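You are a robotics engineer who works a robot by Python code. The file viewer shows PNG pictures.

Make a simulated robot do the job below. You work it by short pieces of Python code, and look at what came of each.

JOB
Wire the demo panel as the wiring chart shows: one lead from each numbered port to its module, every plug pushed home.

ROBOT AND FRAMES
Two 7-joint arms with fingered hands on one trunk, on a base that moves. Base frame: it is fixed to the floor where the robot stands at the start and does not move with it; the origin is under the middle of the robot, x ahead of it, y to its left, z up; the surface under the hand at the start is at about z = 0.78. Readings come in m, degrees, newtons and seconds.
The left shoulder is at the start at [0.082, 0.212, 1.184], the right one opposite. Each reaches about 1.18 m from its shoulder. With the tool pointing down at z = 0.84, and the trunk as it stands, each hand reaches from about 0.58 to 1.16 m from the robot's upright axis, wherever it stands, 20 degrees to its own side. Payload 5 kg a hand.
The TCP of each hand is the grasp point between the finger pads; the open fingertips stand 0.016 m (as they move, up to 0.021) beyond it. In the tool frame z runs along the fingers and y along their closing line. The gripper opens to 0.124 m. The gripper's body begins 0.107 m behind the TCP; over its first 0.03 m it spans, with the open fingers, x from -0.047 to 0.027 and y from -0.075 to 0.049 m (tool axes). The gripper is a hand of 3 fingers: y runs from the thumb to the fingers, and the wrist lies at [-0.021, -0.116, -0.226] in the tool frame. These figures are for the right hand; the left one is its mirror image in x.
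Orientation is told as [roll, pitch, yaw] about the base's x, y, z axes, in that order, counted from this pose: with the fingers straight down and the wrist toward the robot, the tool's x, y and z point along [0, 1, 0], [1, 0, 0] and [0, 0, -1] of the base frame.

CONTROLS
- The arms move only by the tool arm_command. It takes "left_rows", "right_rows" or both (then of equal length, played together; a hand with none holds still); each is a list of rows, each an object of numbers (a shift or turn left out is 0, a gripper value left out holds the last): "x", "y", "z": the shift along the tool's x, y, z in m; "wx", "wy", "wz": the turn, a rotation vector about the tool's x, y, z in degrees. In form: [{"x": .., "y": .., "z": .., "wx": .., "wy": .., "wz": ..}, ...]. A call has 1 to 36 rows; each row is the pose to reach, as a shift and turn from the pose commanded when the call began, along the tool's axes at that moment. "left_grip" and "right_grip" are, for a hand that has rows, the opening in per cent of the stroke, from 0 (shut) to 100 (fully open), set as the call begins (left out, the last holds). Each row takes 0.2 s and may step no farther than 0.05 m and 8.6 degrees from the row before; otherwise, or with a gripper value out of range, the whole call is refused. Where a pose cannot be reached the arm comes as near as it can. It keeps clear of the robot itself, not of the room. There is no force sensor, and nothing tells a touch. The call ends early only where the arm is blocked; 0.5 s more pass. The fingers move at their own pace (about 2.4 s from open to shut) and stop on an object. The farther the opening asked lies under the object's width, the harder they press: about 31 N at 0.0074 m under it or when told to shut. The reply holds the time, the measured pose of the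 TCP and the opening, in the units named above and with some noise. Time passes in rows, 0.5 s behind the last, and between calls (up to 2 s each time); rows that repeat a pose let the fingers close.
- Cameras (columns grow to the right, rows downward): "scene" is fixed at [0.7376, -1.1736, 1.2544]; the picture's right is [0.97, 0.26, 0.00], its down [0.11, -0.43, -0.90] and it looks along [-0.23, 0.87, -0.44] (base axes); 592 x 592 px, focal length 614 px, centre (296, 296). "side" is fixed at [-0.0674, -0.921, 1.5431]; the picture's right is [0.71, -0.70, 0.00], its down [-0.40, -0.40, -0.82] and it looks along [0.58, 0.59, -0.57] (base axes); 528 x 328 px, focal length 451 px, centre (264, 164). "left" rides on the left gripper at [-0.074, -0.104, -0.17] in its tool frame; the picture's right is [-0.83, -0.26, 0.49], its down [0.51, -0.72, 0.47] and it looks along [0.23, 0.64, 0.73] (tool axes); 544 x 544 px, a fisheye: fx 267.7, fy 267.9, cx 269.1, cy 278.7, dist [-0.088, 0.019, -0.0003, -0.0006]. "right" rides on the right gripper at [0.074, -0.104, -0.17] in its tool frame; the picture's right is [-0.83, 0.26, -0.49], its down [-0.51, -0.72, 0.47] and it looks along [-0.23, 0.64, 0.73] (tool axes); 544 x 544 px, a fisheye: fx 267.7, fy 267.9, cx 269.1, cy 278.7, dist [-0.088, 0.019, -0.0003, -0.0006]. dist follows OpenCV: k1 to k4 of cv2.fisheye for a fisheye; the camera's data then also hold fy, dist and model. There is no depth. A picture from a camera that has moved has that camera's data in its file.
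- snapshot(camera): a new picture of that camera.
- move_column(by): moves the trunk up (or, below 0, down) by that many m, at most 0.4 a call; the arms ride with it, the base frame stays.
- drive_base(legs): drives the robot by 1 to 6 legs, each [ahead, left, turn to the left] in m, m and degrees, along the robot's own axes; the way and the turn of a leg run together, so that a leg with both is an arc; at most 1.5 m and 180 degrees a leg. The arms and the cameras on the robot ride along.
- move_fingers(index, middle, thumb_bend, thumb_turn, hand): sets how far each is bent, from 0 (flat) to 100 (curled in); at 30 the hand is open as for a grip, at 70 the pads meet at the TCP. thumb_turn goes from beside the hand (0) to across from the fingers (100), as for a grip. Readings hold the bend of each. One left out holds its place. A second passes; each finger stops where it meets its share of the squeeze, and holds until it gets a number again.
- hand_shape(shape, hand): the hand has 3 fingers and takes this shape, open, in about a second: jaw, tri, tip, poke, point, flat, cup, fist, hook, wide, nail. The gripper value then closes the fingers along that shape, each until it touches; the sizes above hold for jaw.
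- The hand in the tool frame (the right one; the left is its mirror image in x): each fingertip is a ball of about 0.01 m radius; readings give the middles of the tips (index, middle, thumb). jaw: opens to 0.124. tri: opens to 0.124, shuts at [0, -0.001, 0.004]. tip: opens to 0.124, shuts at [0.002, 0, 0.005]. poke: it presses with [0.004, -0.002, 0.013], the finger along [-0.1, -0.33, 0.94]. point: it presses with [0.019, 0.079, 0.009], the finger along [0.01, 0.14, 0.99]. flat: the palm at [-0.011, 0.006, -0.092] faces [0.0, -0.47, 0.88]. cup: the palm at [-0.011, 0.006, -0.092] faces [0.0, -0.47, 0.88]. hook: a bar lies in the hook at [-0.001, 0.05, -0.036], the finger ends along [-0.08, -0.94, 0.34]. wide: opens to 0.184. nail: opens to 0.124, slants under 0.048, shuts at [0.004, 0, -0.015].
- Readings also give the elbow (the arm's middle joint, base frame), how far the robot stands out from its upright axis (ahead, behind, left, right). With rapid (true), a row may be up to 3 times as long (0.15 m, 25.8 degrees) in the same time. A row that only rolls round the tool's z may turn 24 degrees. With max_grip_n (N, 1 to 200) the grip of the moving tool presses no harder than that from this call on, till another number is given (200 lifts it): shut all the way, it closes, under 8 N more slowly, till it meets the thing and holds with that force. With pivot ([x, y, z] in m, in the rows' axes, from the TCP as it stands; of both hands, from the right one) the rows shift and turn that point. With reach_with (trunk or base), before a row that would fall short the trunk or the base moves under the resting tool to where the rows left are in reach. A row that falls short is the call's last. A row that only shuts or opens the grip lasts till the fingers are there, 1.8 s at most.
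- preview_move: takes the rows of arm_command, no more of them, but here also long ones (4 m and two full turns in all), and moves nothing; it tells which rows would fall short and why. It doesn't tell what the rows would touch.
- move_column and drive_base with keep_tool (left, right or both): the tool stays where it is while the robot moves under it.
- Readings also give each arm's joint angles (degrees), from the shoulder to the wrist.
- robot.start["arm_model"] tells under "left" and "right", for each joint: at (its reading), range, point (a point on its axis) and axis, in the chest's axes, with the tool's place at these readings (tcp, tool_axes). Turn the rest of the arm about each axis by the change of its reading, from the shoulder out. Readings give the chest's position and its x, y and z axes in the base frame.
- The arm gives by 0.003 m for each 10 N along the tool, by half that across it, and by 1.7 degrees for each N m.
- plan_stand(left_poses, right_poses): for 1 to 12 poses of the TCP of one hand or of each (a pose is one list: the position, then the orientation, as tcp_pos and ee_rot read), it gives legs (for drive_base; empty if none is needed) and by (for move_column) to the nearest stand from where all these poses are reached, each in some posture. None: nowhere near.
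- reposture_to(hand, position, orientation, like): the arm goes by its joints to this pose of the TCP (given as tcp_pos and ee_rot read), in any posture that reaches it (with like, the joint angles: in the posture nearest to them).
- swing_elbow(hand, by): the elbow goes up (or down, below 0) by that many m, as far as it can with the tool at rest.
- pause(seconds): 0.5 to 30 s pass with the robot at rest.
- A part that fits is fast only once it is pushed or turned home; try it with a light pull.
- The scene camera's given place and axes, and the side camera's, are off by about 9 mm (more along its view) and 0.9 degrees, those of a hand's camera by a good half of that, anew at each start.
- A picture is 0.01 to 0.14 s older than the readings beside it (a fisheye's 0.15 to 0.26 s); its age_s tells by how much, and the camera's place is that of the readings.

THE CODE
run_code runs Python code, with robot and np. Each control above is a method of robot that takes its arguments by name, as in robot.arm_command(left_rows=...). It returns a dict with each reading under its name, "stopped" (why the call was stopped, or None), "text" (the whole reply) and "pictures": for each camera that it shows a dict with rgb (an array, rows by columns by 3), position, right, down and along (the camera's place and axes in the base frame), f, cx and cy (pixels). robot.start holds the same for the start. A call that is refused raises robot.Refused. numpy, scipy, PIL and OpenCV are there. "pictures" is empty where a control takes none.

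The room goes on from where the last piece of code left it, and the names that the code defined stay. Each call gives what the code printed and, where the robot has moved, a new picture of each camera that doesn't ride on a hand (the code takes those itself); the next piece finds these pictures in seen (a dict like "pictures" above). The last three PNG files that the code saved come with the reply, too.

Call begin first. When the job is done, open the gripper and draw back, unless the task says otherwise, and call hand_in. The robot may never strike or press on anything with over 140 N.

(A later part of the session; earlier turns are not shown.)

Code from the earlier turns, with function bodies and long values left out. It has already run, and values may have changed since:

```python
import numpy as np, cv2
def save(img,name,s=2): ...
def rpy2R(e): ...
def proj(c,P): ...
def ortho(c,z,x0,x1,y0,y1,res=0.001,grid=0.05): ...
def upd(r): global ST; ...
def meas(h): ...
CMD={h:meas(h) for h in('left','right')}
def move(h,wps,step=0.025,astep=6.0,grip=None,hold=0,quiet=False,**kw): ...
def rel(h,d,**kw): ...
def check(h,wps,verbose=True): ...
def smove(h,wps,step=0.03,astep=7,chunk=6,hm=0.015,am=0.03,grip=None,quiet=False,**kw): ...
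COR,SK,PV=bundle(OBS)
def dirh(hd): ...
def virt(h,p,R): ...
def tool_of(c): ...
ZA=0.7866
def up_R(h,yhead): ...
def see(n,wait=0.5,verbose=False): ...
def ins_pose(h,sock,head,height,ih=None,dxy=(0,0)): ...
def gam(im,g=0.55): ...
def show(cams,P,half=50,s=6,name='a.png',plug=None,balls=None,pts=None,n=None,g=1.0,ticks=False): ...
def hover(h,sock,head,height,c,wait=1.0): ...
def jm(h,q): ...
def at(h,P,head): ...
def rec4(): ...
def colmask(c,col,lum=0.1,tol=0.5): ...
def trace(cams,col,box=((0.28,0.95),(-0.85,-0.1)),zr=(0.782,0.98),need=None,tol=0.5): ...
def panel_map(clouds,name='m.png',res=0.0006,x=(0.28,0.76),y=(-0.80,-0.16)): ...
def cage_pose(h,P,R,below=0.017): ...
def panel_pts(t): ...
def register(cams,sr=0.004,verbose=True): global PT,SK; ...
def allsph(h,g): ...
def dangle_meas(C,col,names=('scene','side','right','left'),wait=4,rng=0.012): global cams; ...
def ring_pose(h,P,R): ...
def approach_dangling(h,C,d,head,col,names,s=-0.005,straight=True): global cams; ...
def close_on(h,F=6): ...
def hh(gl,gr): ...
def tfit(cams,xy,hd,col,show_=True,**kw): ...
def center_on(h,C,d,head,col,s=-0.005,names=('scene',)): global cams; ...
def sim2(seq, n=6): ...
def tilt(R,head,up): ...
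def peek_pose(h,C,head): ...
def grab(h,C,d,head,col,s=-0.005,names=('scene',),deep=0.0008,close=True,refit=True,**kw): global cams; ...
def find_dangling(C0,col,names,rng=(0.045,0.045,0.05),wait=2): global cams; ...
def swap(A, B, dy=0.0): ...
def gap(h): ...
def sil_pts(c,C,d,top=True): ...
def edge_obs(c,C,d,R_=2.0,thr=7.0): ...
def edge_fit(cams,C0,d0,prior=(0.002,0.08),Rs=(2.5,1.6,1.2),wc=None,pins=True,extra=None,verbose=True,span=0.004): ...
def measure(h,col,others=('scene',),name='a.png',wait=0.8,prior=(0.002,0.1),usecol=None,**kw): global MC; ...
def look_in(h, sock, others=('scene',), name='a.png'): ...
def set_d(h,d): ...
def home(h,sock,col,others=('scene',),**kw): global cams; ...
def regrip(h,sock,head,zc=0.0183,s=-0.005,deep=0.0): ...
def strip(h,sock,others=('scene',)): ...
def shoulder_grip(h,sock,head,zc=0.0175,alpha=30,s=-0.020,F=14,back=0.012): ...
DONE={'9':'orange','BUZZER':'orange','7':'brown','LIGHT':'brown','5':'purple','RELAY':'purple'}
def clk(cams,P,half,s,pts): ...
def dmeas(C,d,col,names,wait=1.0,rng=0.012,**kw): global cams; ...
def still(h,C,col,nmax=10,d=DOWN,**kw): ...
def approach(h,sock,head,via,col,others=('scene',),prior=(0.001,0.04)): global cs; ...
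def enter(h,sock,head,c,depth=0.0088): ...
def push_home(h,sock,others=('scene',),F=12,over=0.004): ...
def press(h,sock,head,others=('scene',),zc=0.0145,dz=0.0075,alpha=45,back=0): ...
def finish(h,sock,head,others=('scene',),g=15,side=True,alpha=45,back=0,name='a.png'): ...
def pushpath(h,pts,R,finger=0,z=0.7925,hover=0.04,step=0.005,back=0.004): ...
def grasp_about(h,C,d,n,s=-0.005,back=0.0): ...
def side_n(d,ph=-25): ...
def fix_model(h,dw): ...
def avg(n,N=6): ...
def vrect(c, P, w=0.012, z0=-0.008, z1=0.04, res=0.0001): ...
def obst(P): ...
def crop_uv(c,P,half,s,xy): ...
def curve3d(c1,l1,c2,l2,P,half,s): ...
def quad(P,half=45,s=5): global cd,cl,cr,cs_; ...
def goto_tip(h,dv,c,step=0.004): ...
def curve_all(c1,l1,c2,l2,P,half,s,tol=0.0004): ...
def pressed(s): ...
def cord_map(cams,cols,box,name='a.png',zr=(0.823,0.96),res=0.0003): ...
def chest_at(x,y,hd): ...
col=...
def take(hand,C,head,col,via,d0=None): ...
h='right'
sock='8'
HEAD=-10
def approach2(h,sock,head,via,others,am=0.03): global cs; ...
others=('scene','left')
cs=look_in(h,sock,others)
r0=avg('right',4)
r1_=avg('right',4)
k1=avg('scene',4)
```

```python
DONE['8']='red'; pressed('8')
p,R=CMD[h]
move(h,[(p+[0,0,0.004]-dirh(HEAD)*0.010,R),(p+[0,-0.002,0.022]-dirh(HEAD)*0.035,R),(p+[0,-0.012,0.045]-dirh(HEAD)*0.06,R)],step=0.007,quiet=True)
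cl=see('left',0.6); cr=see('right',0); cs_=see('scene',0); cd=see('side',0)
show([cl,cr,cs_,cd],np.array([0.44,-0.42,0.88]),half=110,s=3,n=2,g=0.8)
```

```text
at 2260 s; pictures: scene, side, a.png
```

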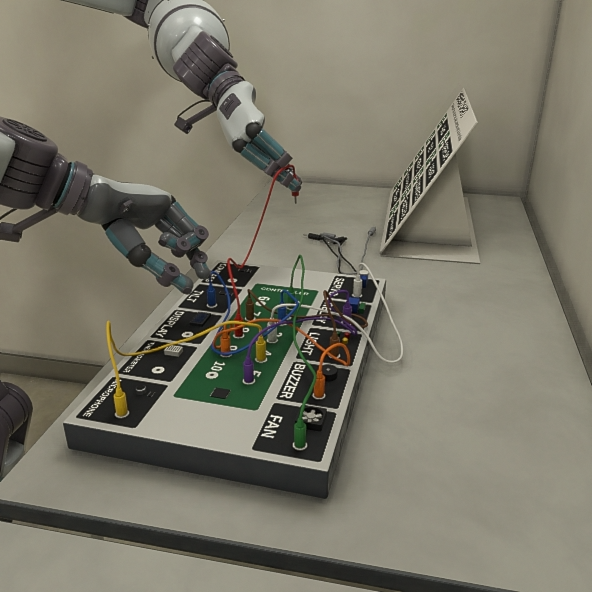

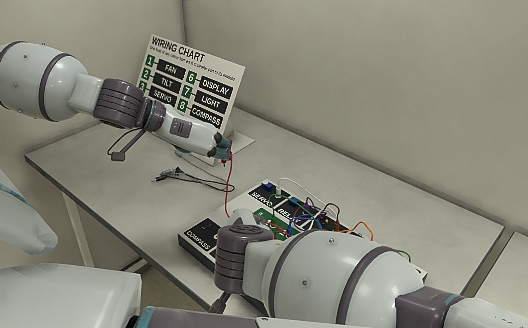

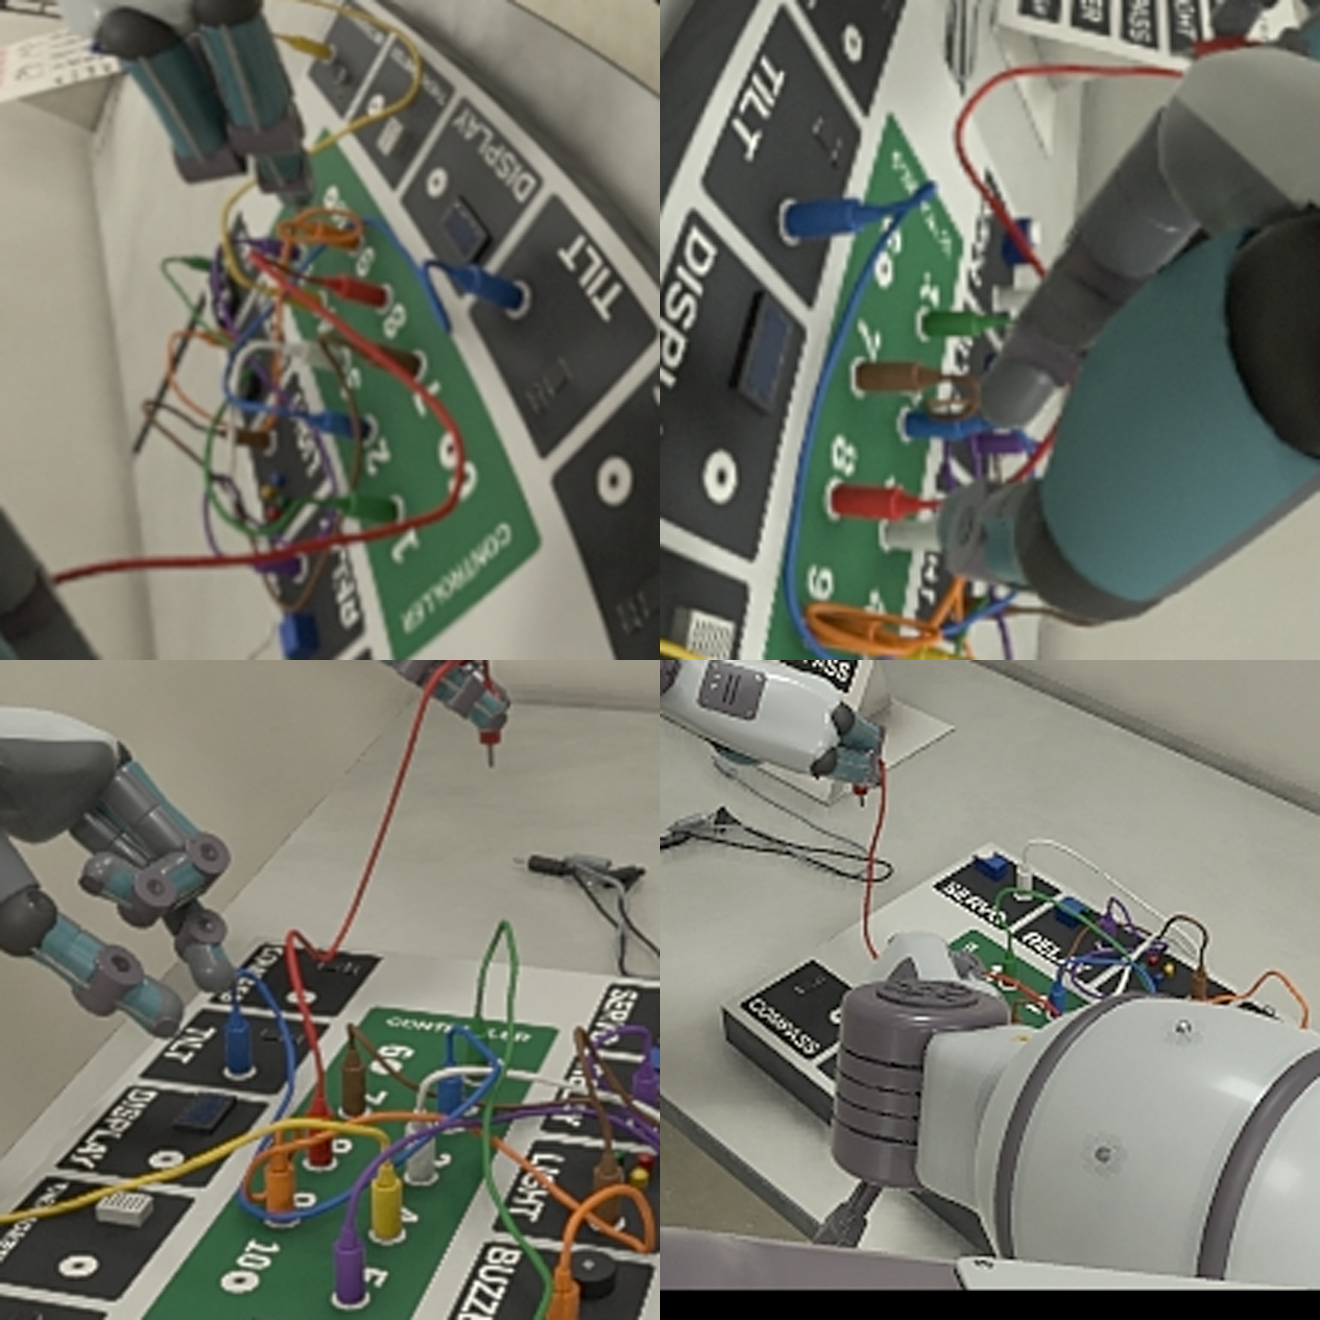

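```python
p,R=CMD['right']
ok=smove('right',[(p+[0.0,-0.02,0.06],R),(np.array([0.46,-0.60,0.98]),R)],step=0.02,quiet=True); print(ok)
h='left'; sock='COMPASS'; HEAD=10; others=('scene','right')
measure(h,col,others,name='b.png')
via=[[0.43,-0.26,0.91],[0.385,-0.305,0.87]]
r=check(h,[at(h,P,HEAD) for P in via]+[ins_pose(h,sock,HEAD,-0.012)],verbose=False); print(r,jm(h,r['q']))
print(approach2(h,sock,HEAD,via,others))
```

```text
True
edges [('le', 10, 4), ('sc', 11, 5), ('ri', 11, 3)] pins [('le', np.float64(0.0)), ('le', np.float64(-0.0)), ('le', np.float64(0.0)), ('sc', np.float64(-0.1)), ('sc', np.float64(0.0)), ('sc', np.float64(0.0))] moved [-0.1  0.6 -0.5] tip [ 1.5 -2.  -0.5]
IH (array([-0.0049, -0.001 ,  0.0091]), array([-0.6674, -0.1247,  0.7342])) tip change mm [0.1 0.2 2.3] nr [2, None, 5] d [ 0.054 -0.003 -0.999] gap 0.0261
{'hand': (0.016, 'panel'), 'arm': (0.143, 'panel'), 'aa': 0.171, 'ok': True, 'q': array([ 55.,  66., -77., 128.,  -1., -28.,  11.])} 16.0
tip-sock [-0.6 -1.1  5.5] d [ 0.003 -0.002 -1.   ] w 0.0079 nr 1
tip-sock [0.6 0.6 2.8] d [ 0.002  0.006 -1.   ] w 0.0079 nr 1
model tip-sock [0.7 0.6 2.8] nr 1 gap 0.0261
True
at 2272 s; pictures: scene, side, b.png, a.png
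```

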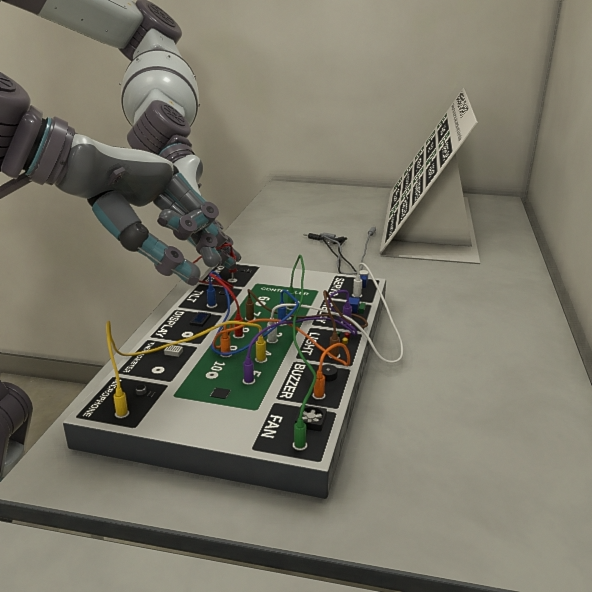

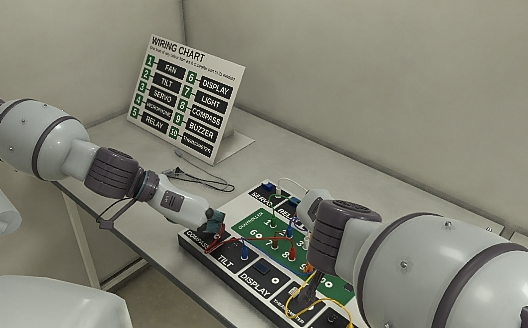

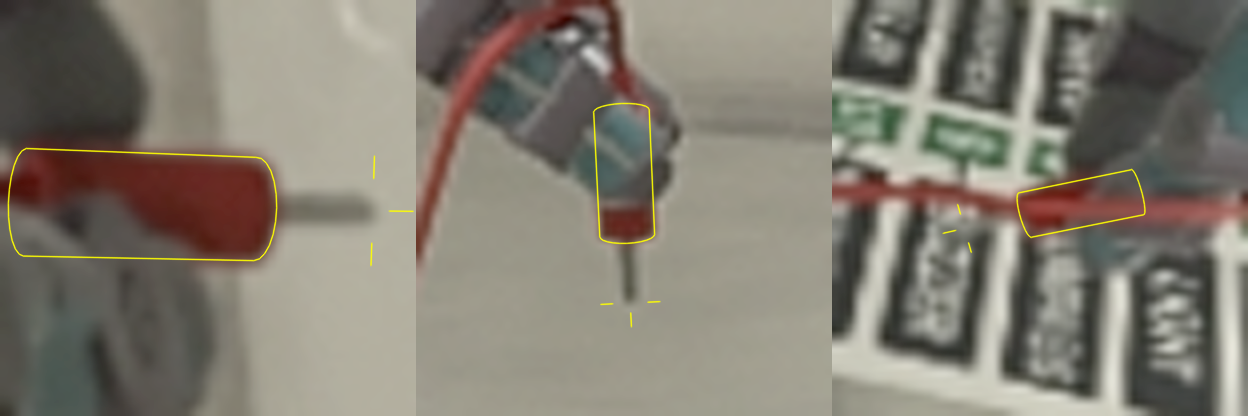

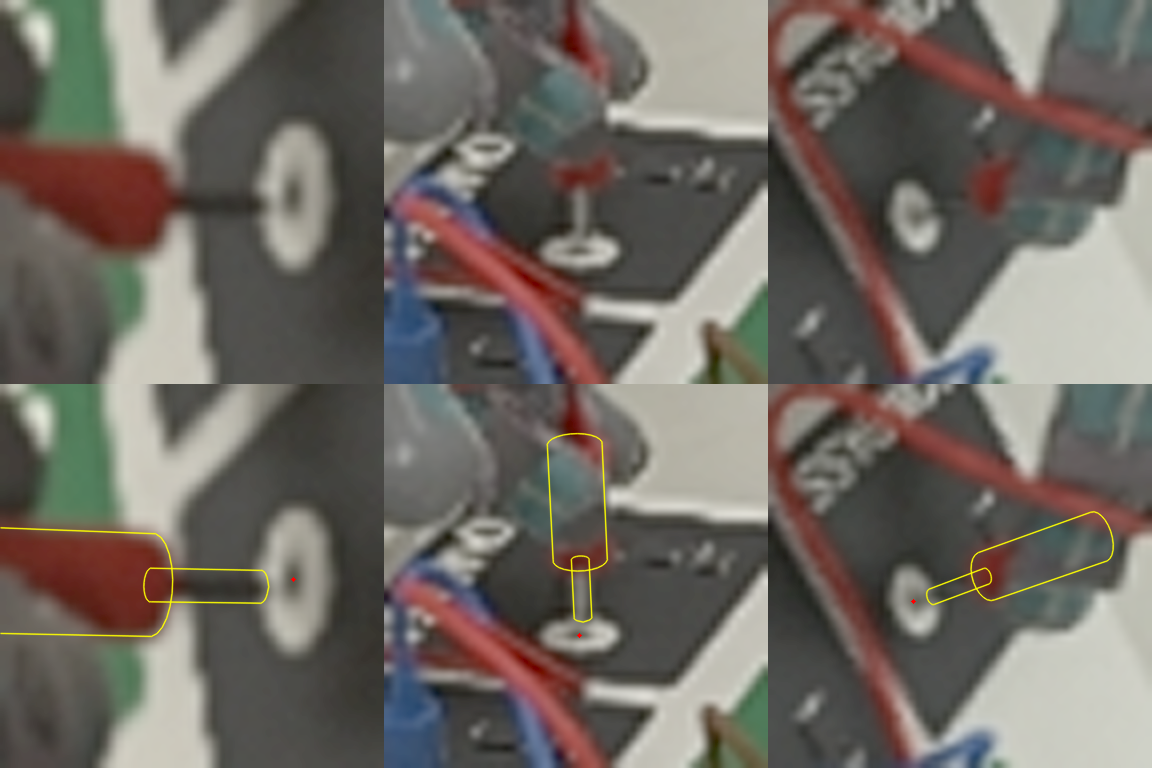

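```python
enter(h,sock,HEAD,cs[0]); cs=look_in(h,sock,others)
```

```text
model tip-sock [-0.2  1.  -8.2] nr None gap 0.0261
at 2274 s; pictures: scene, side, a.png
```

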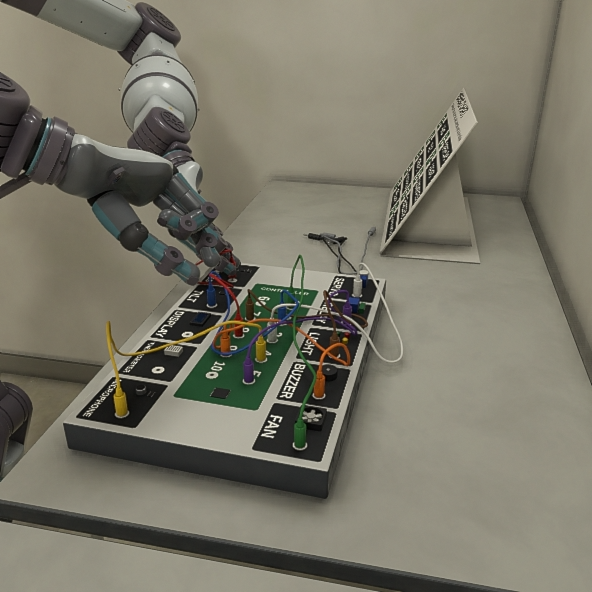

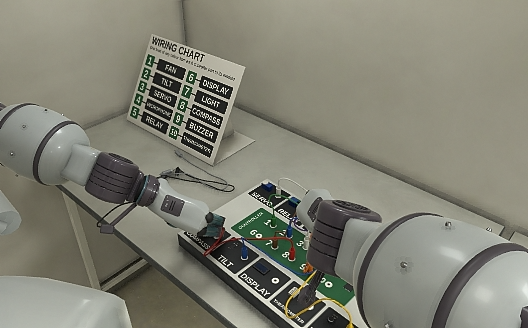

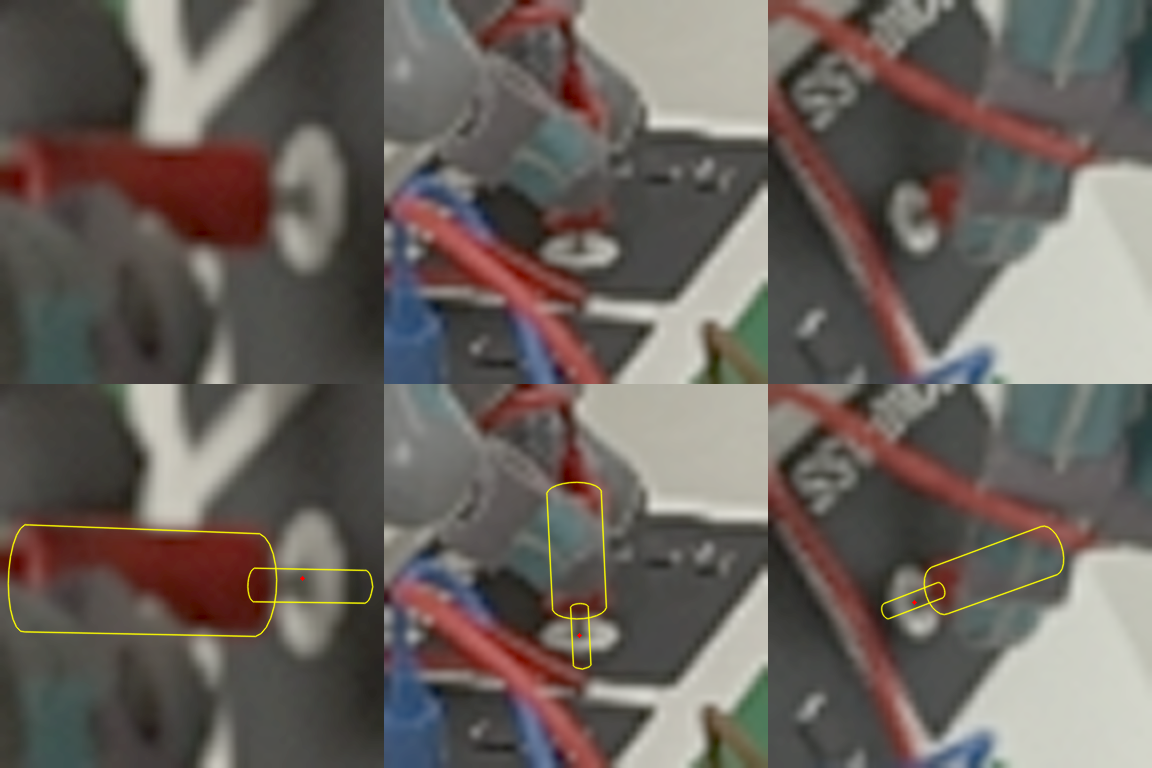

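```python
def finish2(h,sock,HEAD,others=('scene',),ref=()):
    finish(h,sock,HEAD,others=others,name='b.png')
    r0=avg(h,4)
    finish(h,sock,HEAD,others=others,side=False,name='c.png')
    r1_=avg(h,4); k1=avg('scene',4)
    save(np.hstack([vrect(r0,SK[sock]),vrect(r1_,SK[sock])]+[vrect(r1_,SK[s]) for s in ref]+[vrect(k1,SK[s]) for s in (sock,)+tuple(ref)]),'a.png',1)
finish2(h,sock,HEAD,('scene',),('TILT',))
```

```text
model tip [  0.9   0.7 -15.2] cmd-meas z -1.8 [-0.001   0.0188  0.0047  0.     -0.02    0.0042]
shoulder err [ 0.9 -1.1 -0.2] None
gap 0.0221
model tip [ -0.3  -0.4 -11.2] cmd-meas z -3.0 [-0.0025  0.0108  0.0055  0.0001 -0.0113  0.0028]
  pushed 6.0 lag 3.4
  pushed 8.5 lag 4.3
model tip [ -0.   -0.7 -16.2] cmd-meas z -6.5 [-0.0025  0.0108  0.0055  0.0008 -0.0111  0.0034]
model tip [  0.6  -1.1 -14.9] cmd-meas z -2.5 [-0.002   0.0194  0.0056  0.0004 -0.0206  0.0035]
model tip [  0.6  -1.2 -14.9] cmd-meas z -2.5 [-0.002   0.0194  0.0056  0.0004 -0.0206  0.0035]
shoulder err [ 1.1  0.7 -0.2] None
gap 0.0204
model tip [ -0.8  -0.2 -11.1] cmd-meas z -1.4 [-0.0033  0.009   0.0057  0.0002 -0.0114  0.0036]
  pushed 6.0 lag 3.8
model tip [  0.1  -2.  -12.8] cmd-meas z -5.7 [-0.003   0.0084  0.0049  0.0029 -0.0101  0.003 ]
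model tip [  2.2   1.3 -11.5] cmd-meas z -2.2 [-0.0018  0.0185  0.0058 -0.0001 -0.0201  0.0041]
at 2304 s; pictures: scene, side, b.png, c.png, a.png
```

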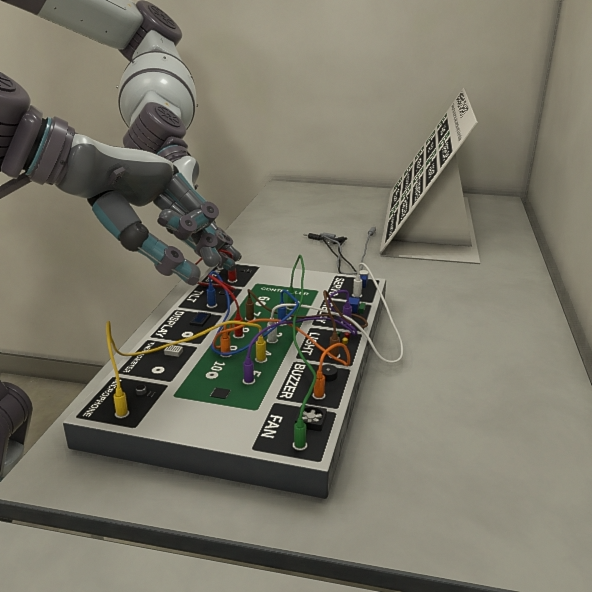

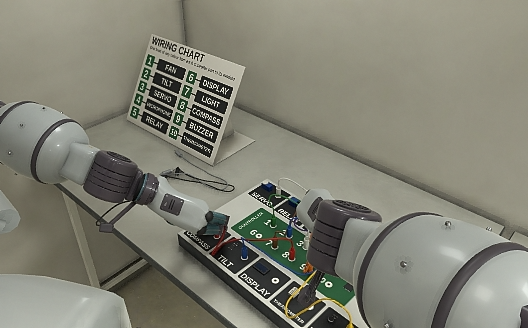

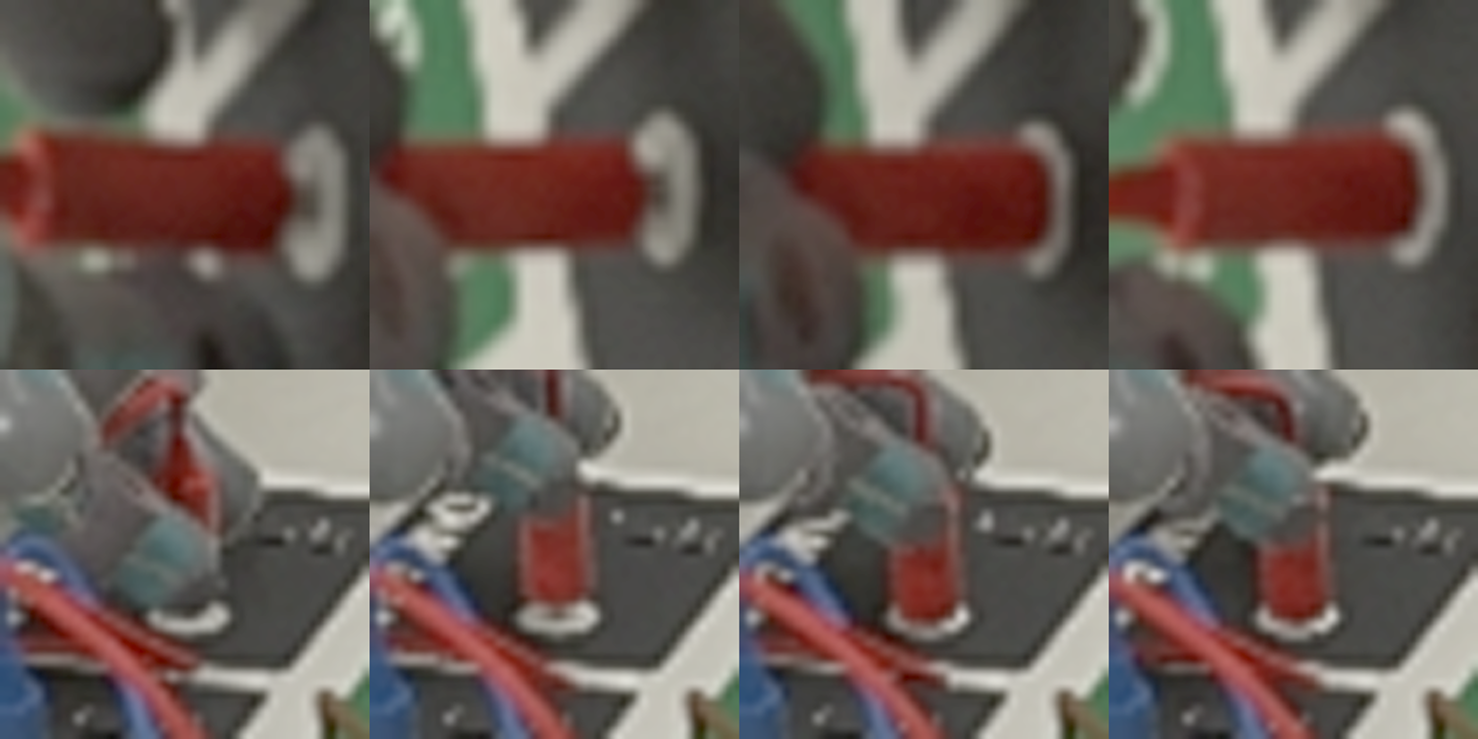

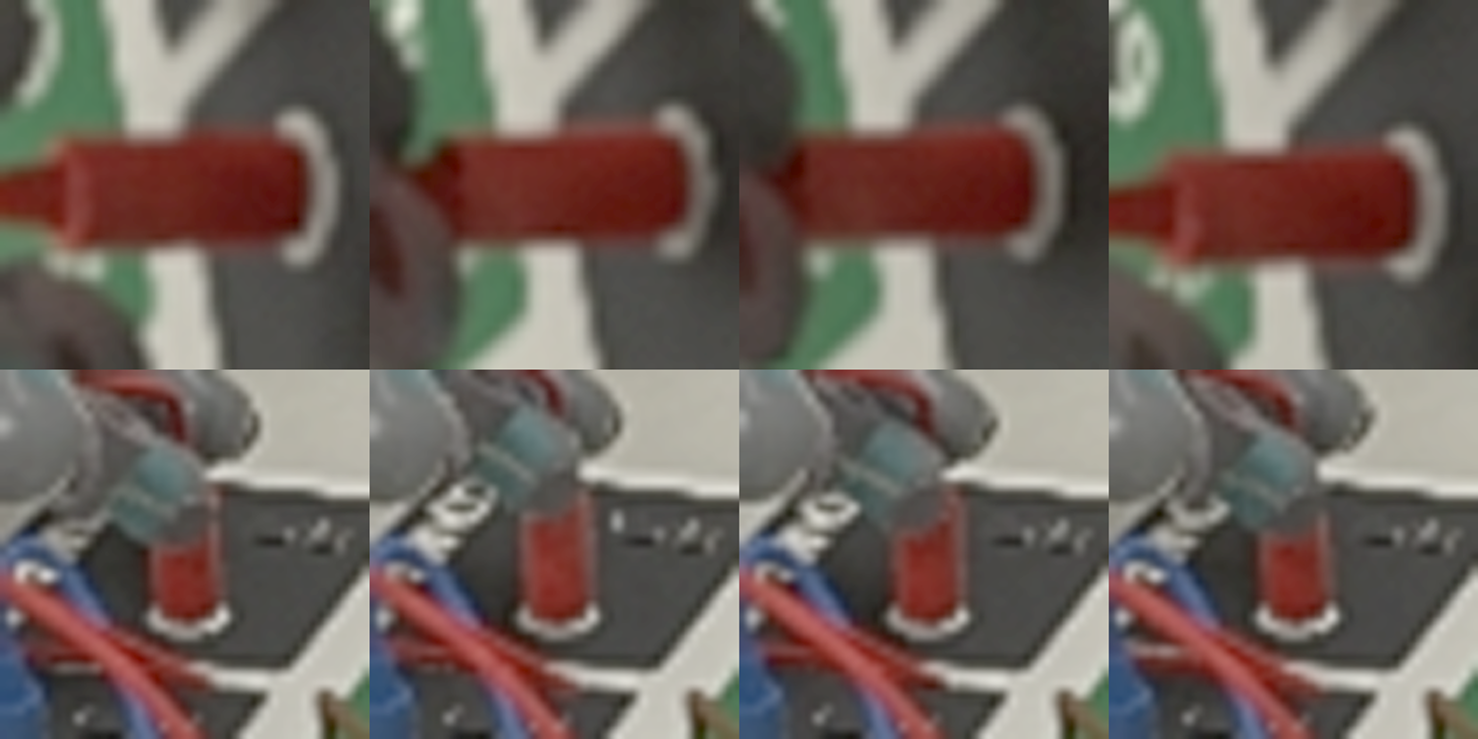

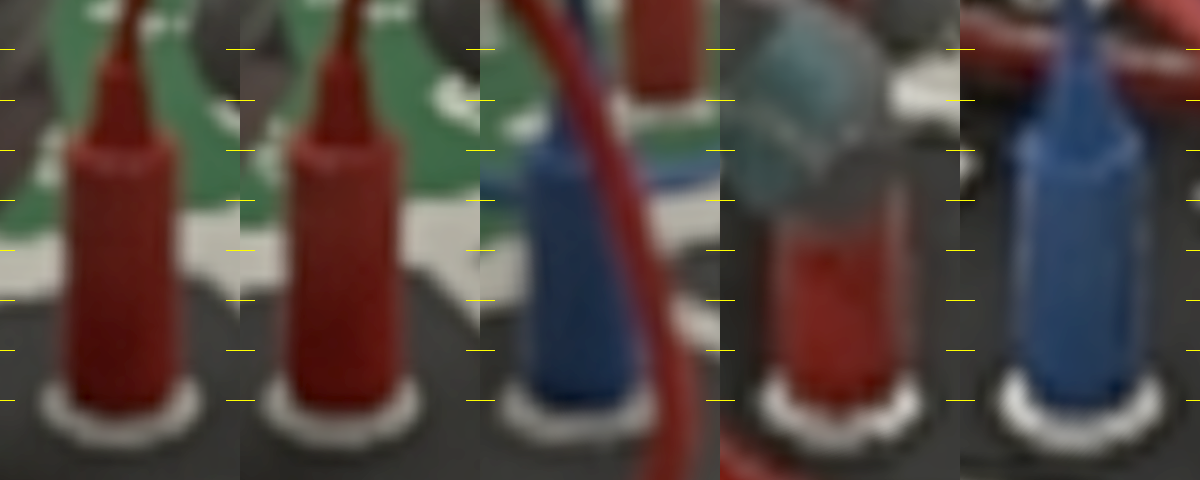

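```python
DONE['COMPASS']='red'; pressed('COMPASS')
p,R=CMD[h]
move(h,[(p+[0,0,0.003]-dirh(HEAD)*0.012,R),(p+[0,0.002,0.008]-dirh(HEAD)*0.028,R),(p+[0,0.05,0.012]-dirh(HEAD)*0.035,R)],step=0.007,quiet=True)
cl=see('left',0.6); cr=see('right',0); cs_=see('scene',0); cd=see('side',0)
show([cl,cr,cs_,cd],np.array([0.39,-0.35,0.86]),half=100,s=3,n=2,g=0.8)
```

```text
at 2307 s; pictures: scene, side, a.png
```

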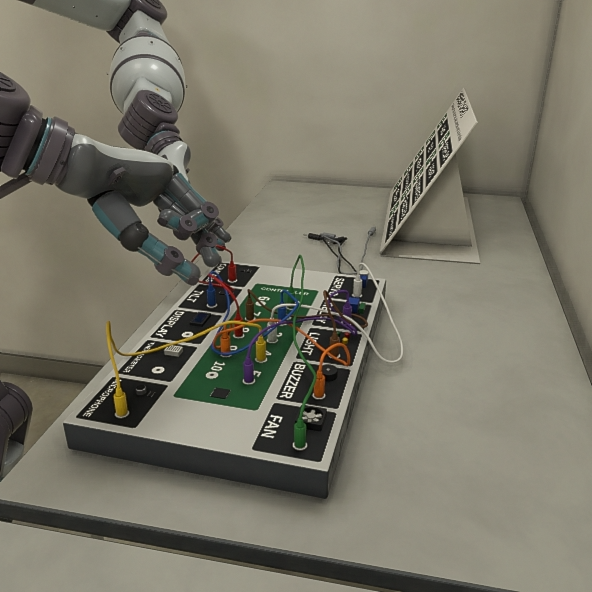

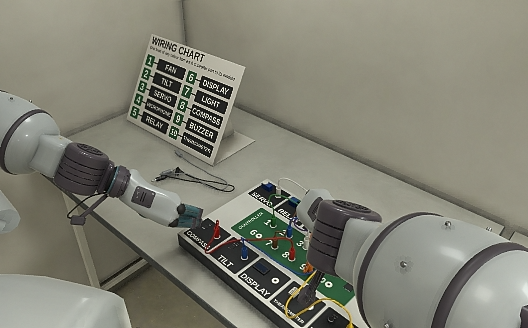

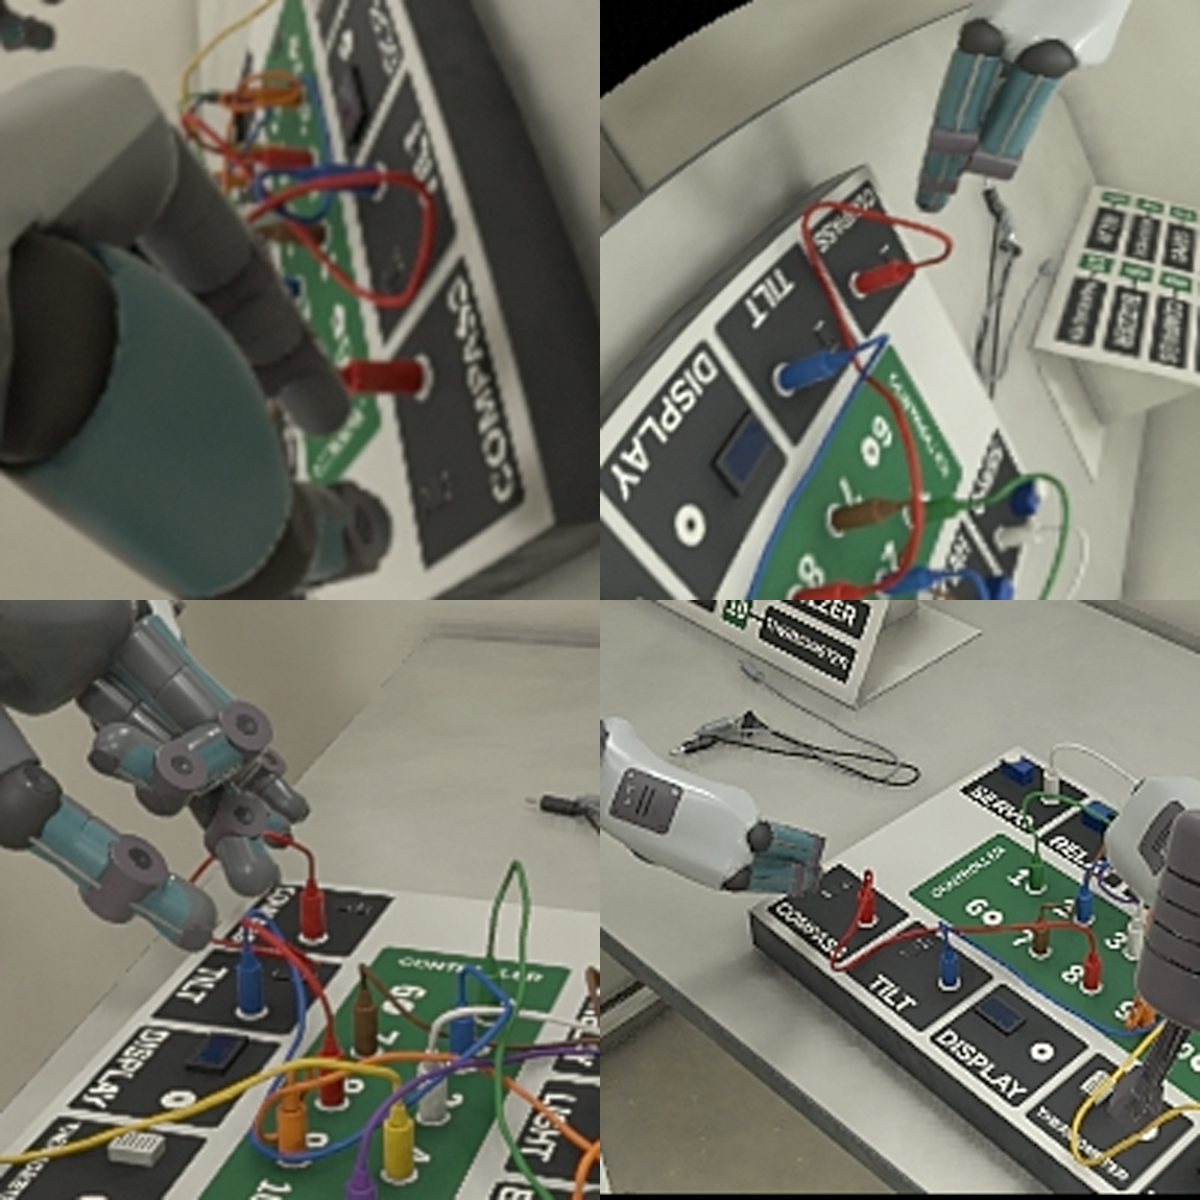

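```python
p,R=CMD['right']; smove('right',[(np.array([0.50,-0.72,1.05]),R)],step=0.03,quiet=True)
p,R=CMD['left']
T=np.array([[0.45,0.01,0.785],[0.51,-0.07,0.785],[0.55,-0.16,0.785],[0.555,0.075,0.785]])
for P,e in [([0.58,-0.12,0.84],[0,-5,-60]),([0.56,-0.12,0.83],[0,0,-45]),([0.57,-0.13,0.83],[10,0,-45]),([0.56,-0.14,0.83],[0,10,-60]),([0.60,-0.13,0.83],[0,0,-45])]:
    g=(np.array(P),rpy2R(e)); v=virt('left',*g)
    print(P,e, v['position'].round(3), proj(v,T).round(0).tolist(), check('left',[(p+[0,0.05,0.1],R),(g[0]+[0,0,0.08],g[1]),g],verbose=False))
```

```text
[0.58, -0.12, 0.84] [0, -5, -60] [ 0.46  -0.051  1.005] [[408.0, 497.0], [359.0, 407.0], [331.0, 313.0], [274.0, 534.0]] {'hand': (0.057, 'panel'), 'arm': (0.139, 'lwall'), 'aa': 0.37, 'ok': True, 'q': array([ 77.,  58., -76.,  78., 113., -46., -59.])}
[0.56, -0.12, 0.83] [0, 0, -45] [ 0.437 -0.094  1.005] [[335.0, 509.0], [316.0, 412.0], [316.0, 309.0], [218.0, 502.0]] {'hand': (0.057, 'panel'), 'arm': (0.139, 'lwall'), 'aa': 0.37, 'ok': True, 'q': array([ 75.,  61., -76.,  87.,  92., -40., -28.])}
[0.57, -0.13, 0.83] [10, 0, -45] [ 0.426 -0.125  0.991] [[348.0, 518.0], [329.0, 422.0], [326.0, 314.0], [241.0, 508.0]] {'hand': (0.042, 'panel'), 'arm': (0.139, 'lwall'), 'aa': 0.37, 'ok': True, 'q': array([ 74.,  61., -76.,  92.,  73., -37., -16.])}
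[0.56, -0.14, 0.83] [0, 10, -60] [ 0.464 -0.111  1.021] [[379.0, 491.0], [331.0, 414.0], [300.0, 317.0], [267.0, 520.0]] {'hand': (0.021, 'panel'), 'arm': (0.139, 'lwall'), 'aa': 0.37, 'ok': True, 'q': array([ 79.,  54., -77.,  82.,  92., -55., -39.])}
[0.6, -0.13, 0.83] [0, 0, -45] [ 0.477 -0.104  1.005] [[369.0, 531.0], [352.0, 438.0], [350.0, 328.0], [243.0, 527.0]] {'hand': (0.046, 'panel'), 'arm': (0.139, 'lwall'), 'aa': 0.37, 'ok': True, 'q': array([ 77.,  56., -75.,  80.,  93., -42., -30.])}
at 2309 s; pictures: scene, side
```

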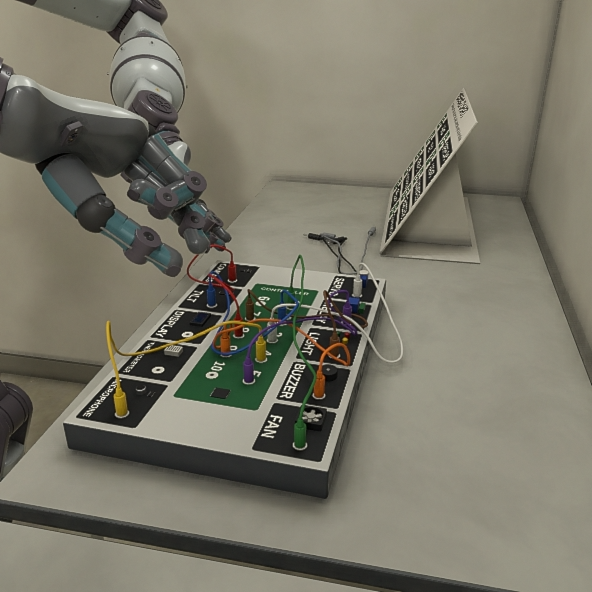

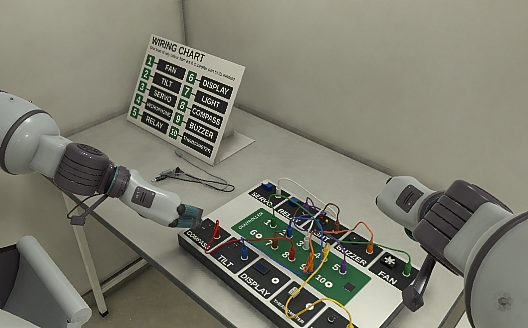

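```python
g=(np.array([0.56,-0.12,0.825]),rpy2R([0,-10,-50]))
ok=smove('left',[(p+[0.01,0.04,0.09],R),(g[0]+[-0.03,0,0.12],g[1]),g],step=0.025,quiet=True); print(ok)
see('left',0.6); c1=avg('left',8)
g2=(np.array([0.545,-0.10,0.83]),rpy2R([30,-5,-50])); print(check('left',[g2],verbose=False))
ok=smove('left',[g2],step=0.02,quiet=True); print(ok)
see('left',0.6); c2=avg('left',8)
print(c1['position'],c2['position'])
save(np.vstack([gam(ortho(k,0.785,0.41,0.59,-0.20,0.11,res=0.0002,grid=0.02),0.75) for k in (c1,c2)]),'a.png',0.9)
```

```text
True
{'hand': (0.062, 'panel'), 'arm': (0.189, 'table'), 'aa': 0.455, 'ok': True, 'q': array([ 68.,  68., -78., 103.,  33., -25.,   6.])}
True
[ 0.4209 -0.0648  0.9803] [ 0.3583 -0.11    0.9397]
at 2316 s; pictures: scene, side, a.png
```

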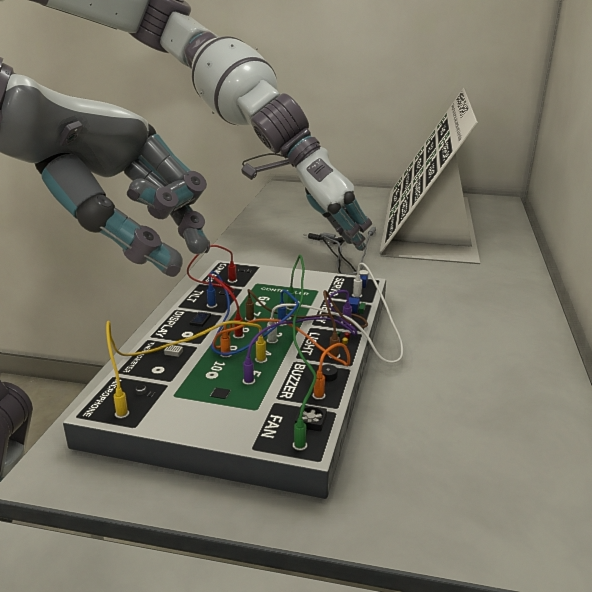

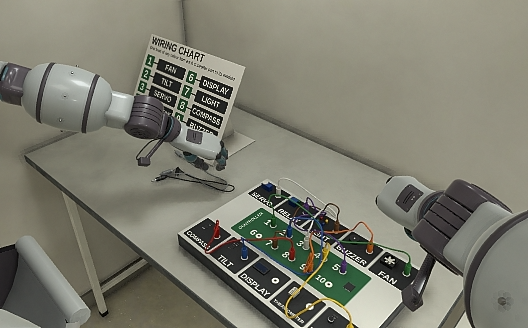

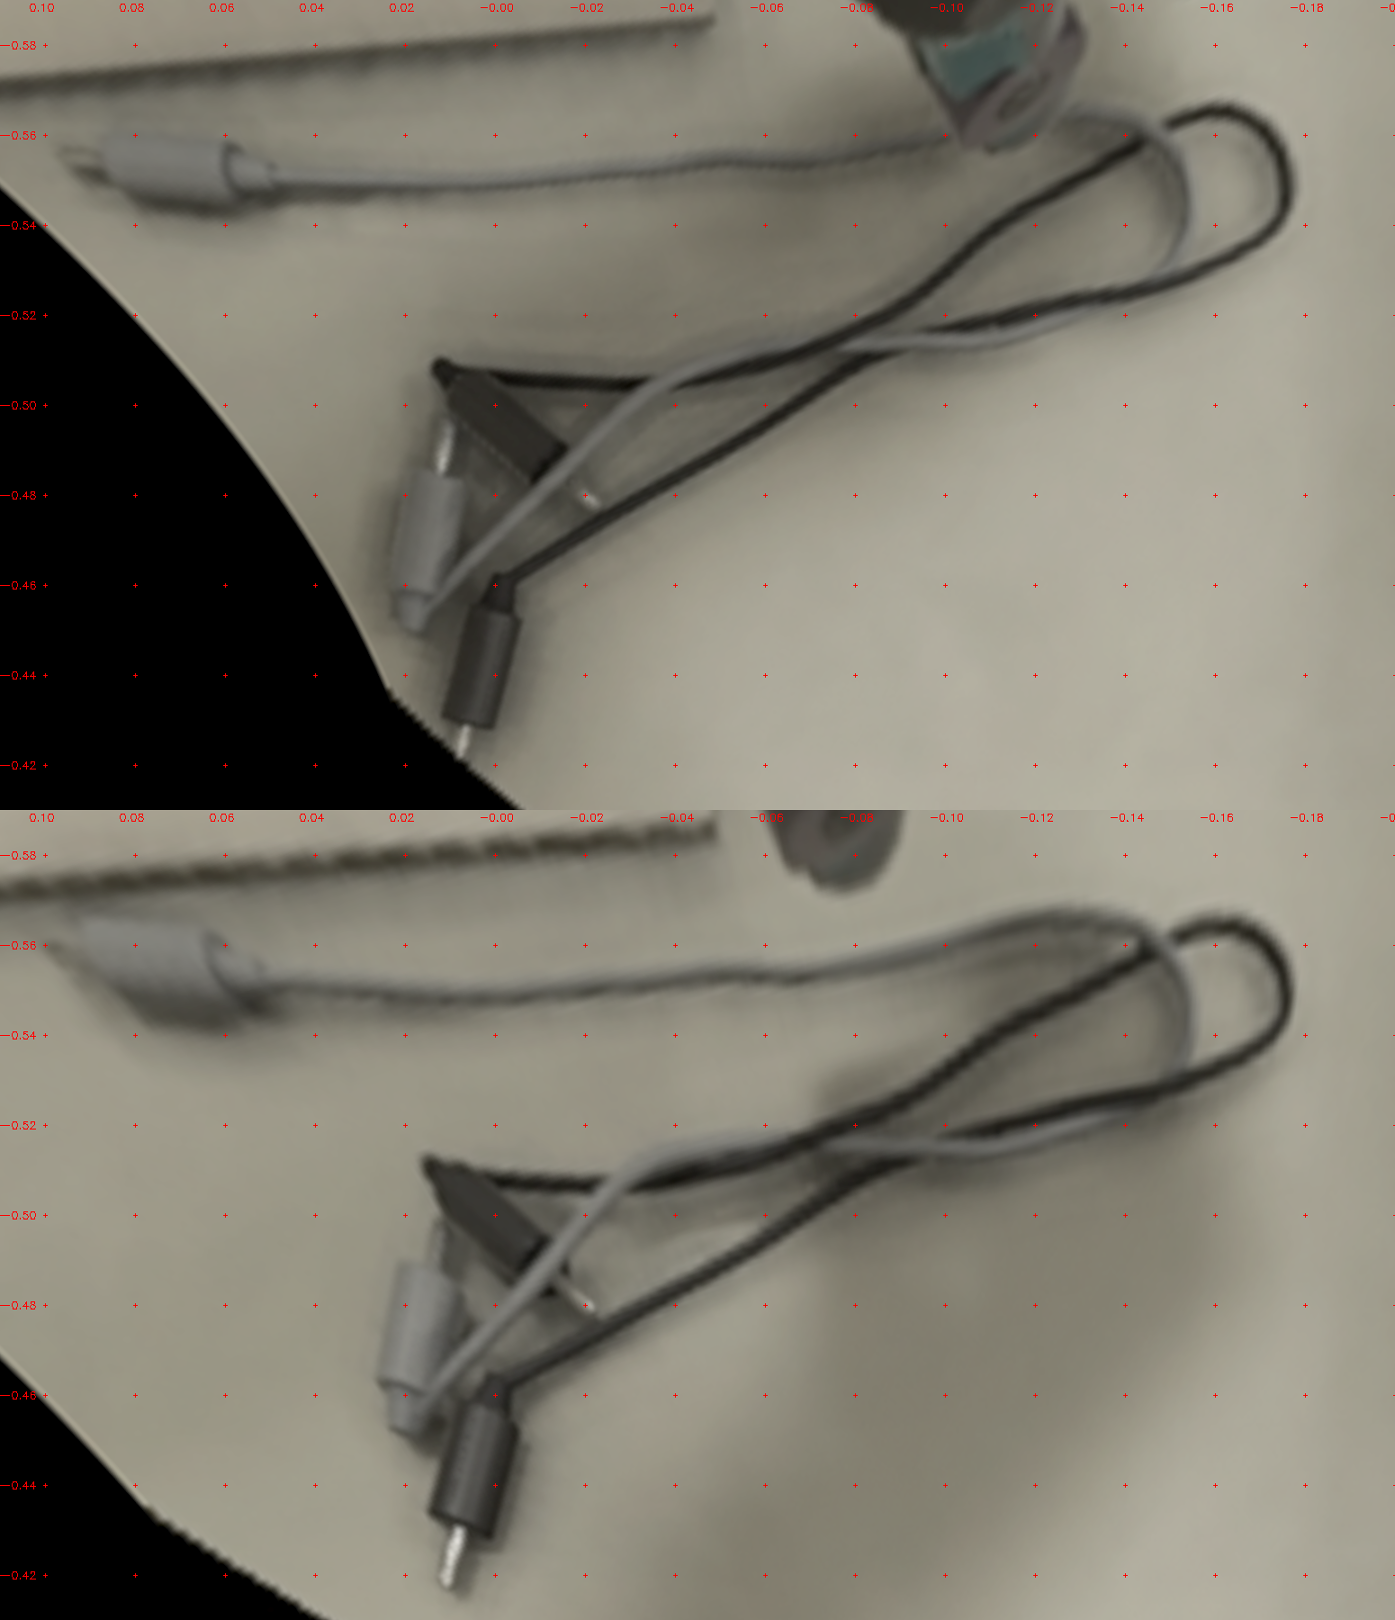

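```python
K1=np.array([0.4425,0.0035,ZA]); dK=dirh(169)
Rp=up_R('left',20)
p,R=CMD['left']
ok=smove('left',[(p+[-0.02,0.01,0.06],R),(K1+[0,0.02,0.09],Rp)],step=0.025,quiet=True); print(ok)
upd(robot.hand_shape(shape='poke',hand='left'))
c=see('left',0.6); print(c.get('nr'),meas('left')[0]-tool_of(c)[0])
save(gam(ortho(c,ZA,0.36,0.56,-0.10,0.10,res=0.0003,grid=0.02),0.7),'b.png',1)
```

```text
True
None [-0.0008  0.0019  0.0001]
at 2322 s; pictures: scene, side, b.png
```

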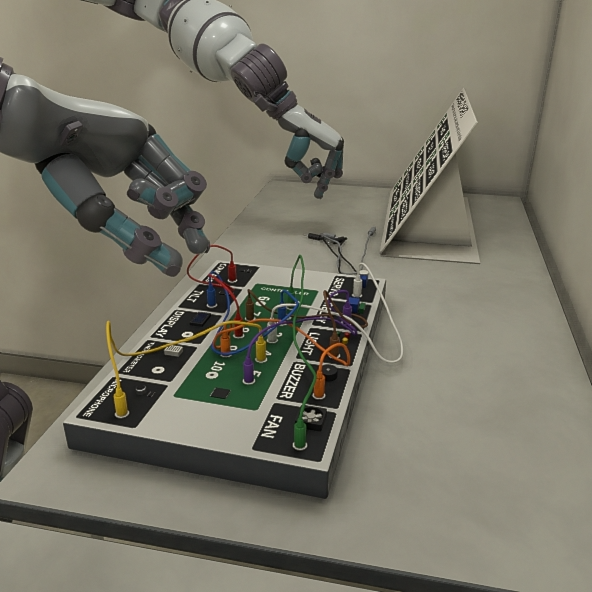

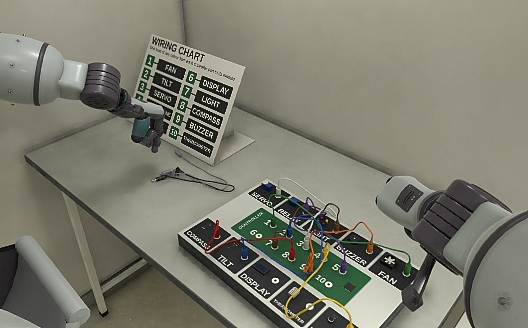

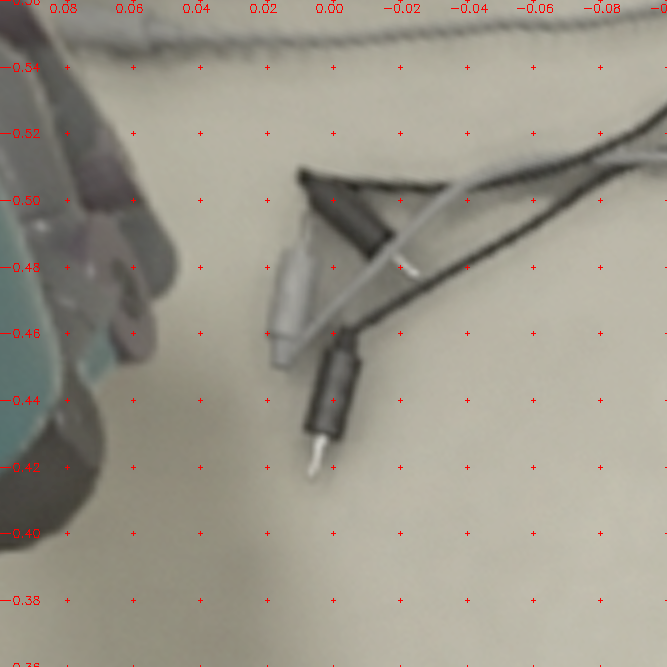

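```python
K1=np.array([0.4405,0.0015,ZA])
P0=K1-dK*0.013
pts=[P0,P0+dK*0.035,P0+dK*0.035+dirh(150)*0.03]
r=pushpath('left',pts,Rp,finger=0,z=0.8000,back=0.0); print(r)
rel('left',[0.04,0.03,0.03],step=0.02,quiet=True)
c=see('left',0.6)
save(gam(ortho(c,ZA,0.32,0.60,-0.20,0.12,res=0.0003,grid=0.02),0.7),'b.png',1)
```

```text
True
at 2331 s; pictures: scene, side, b.png
```

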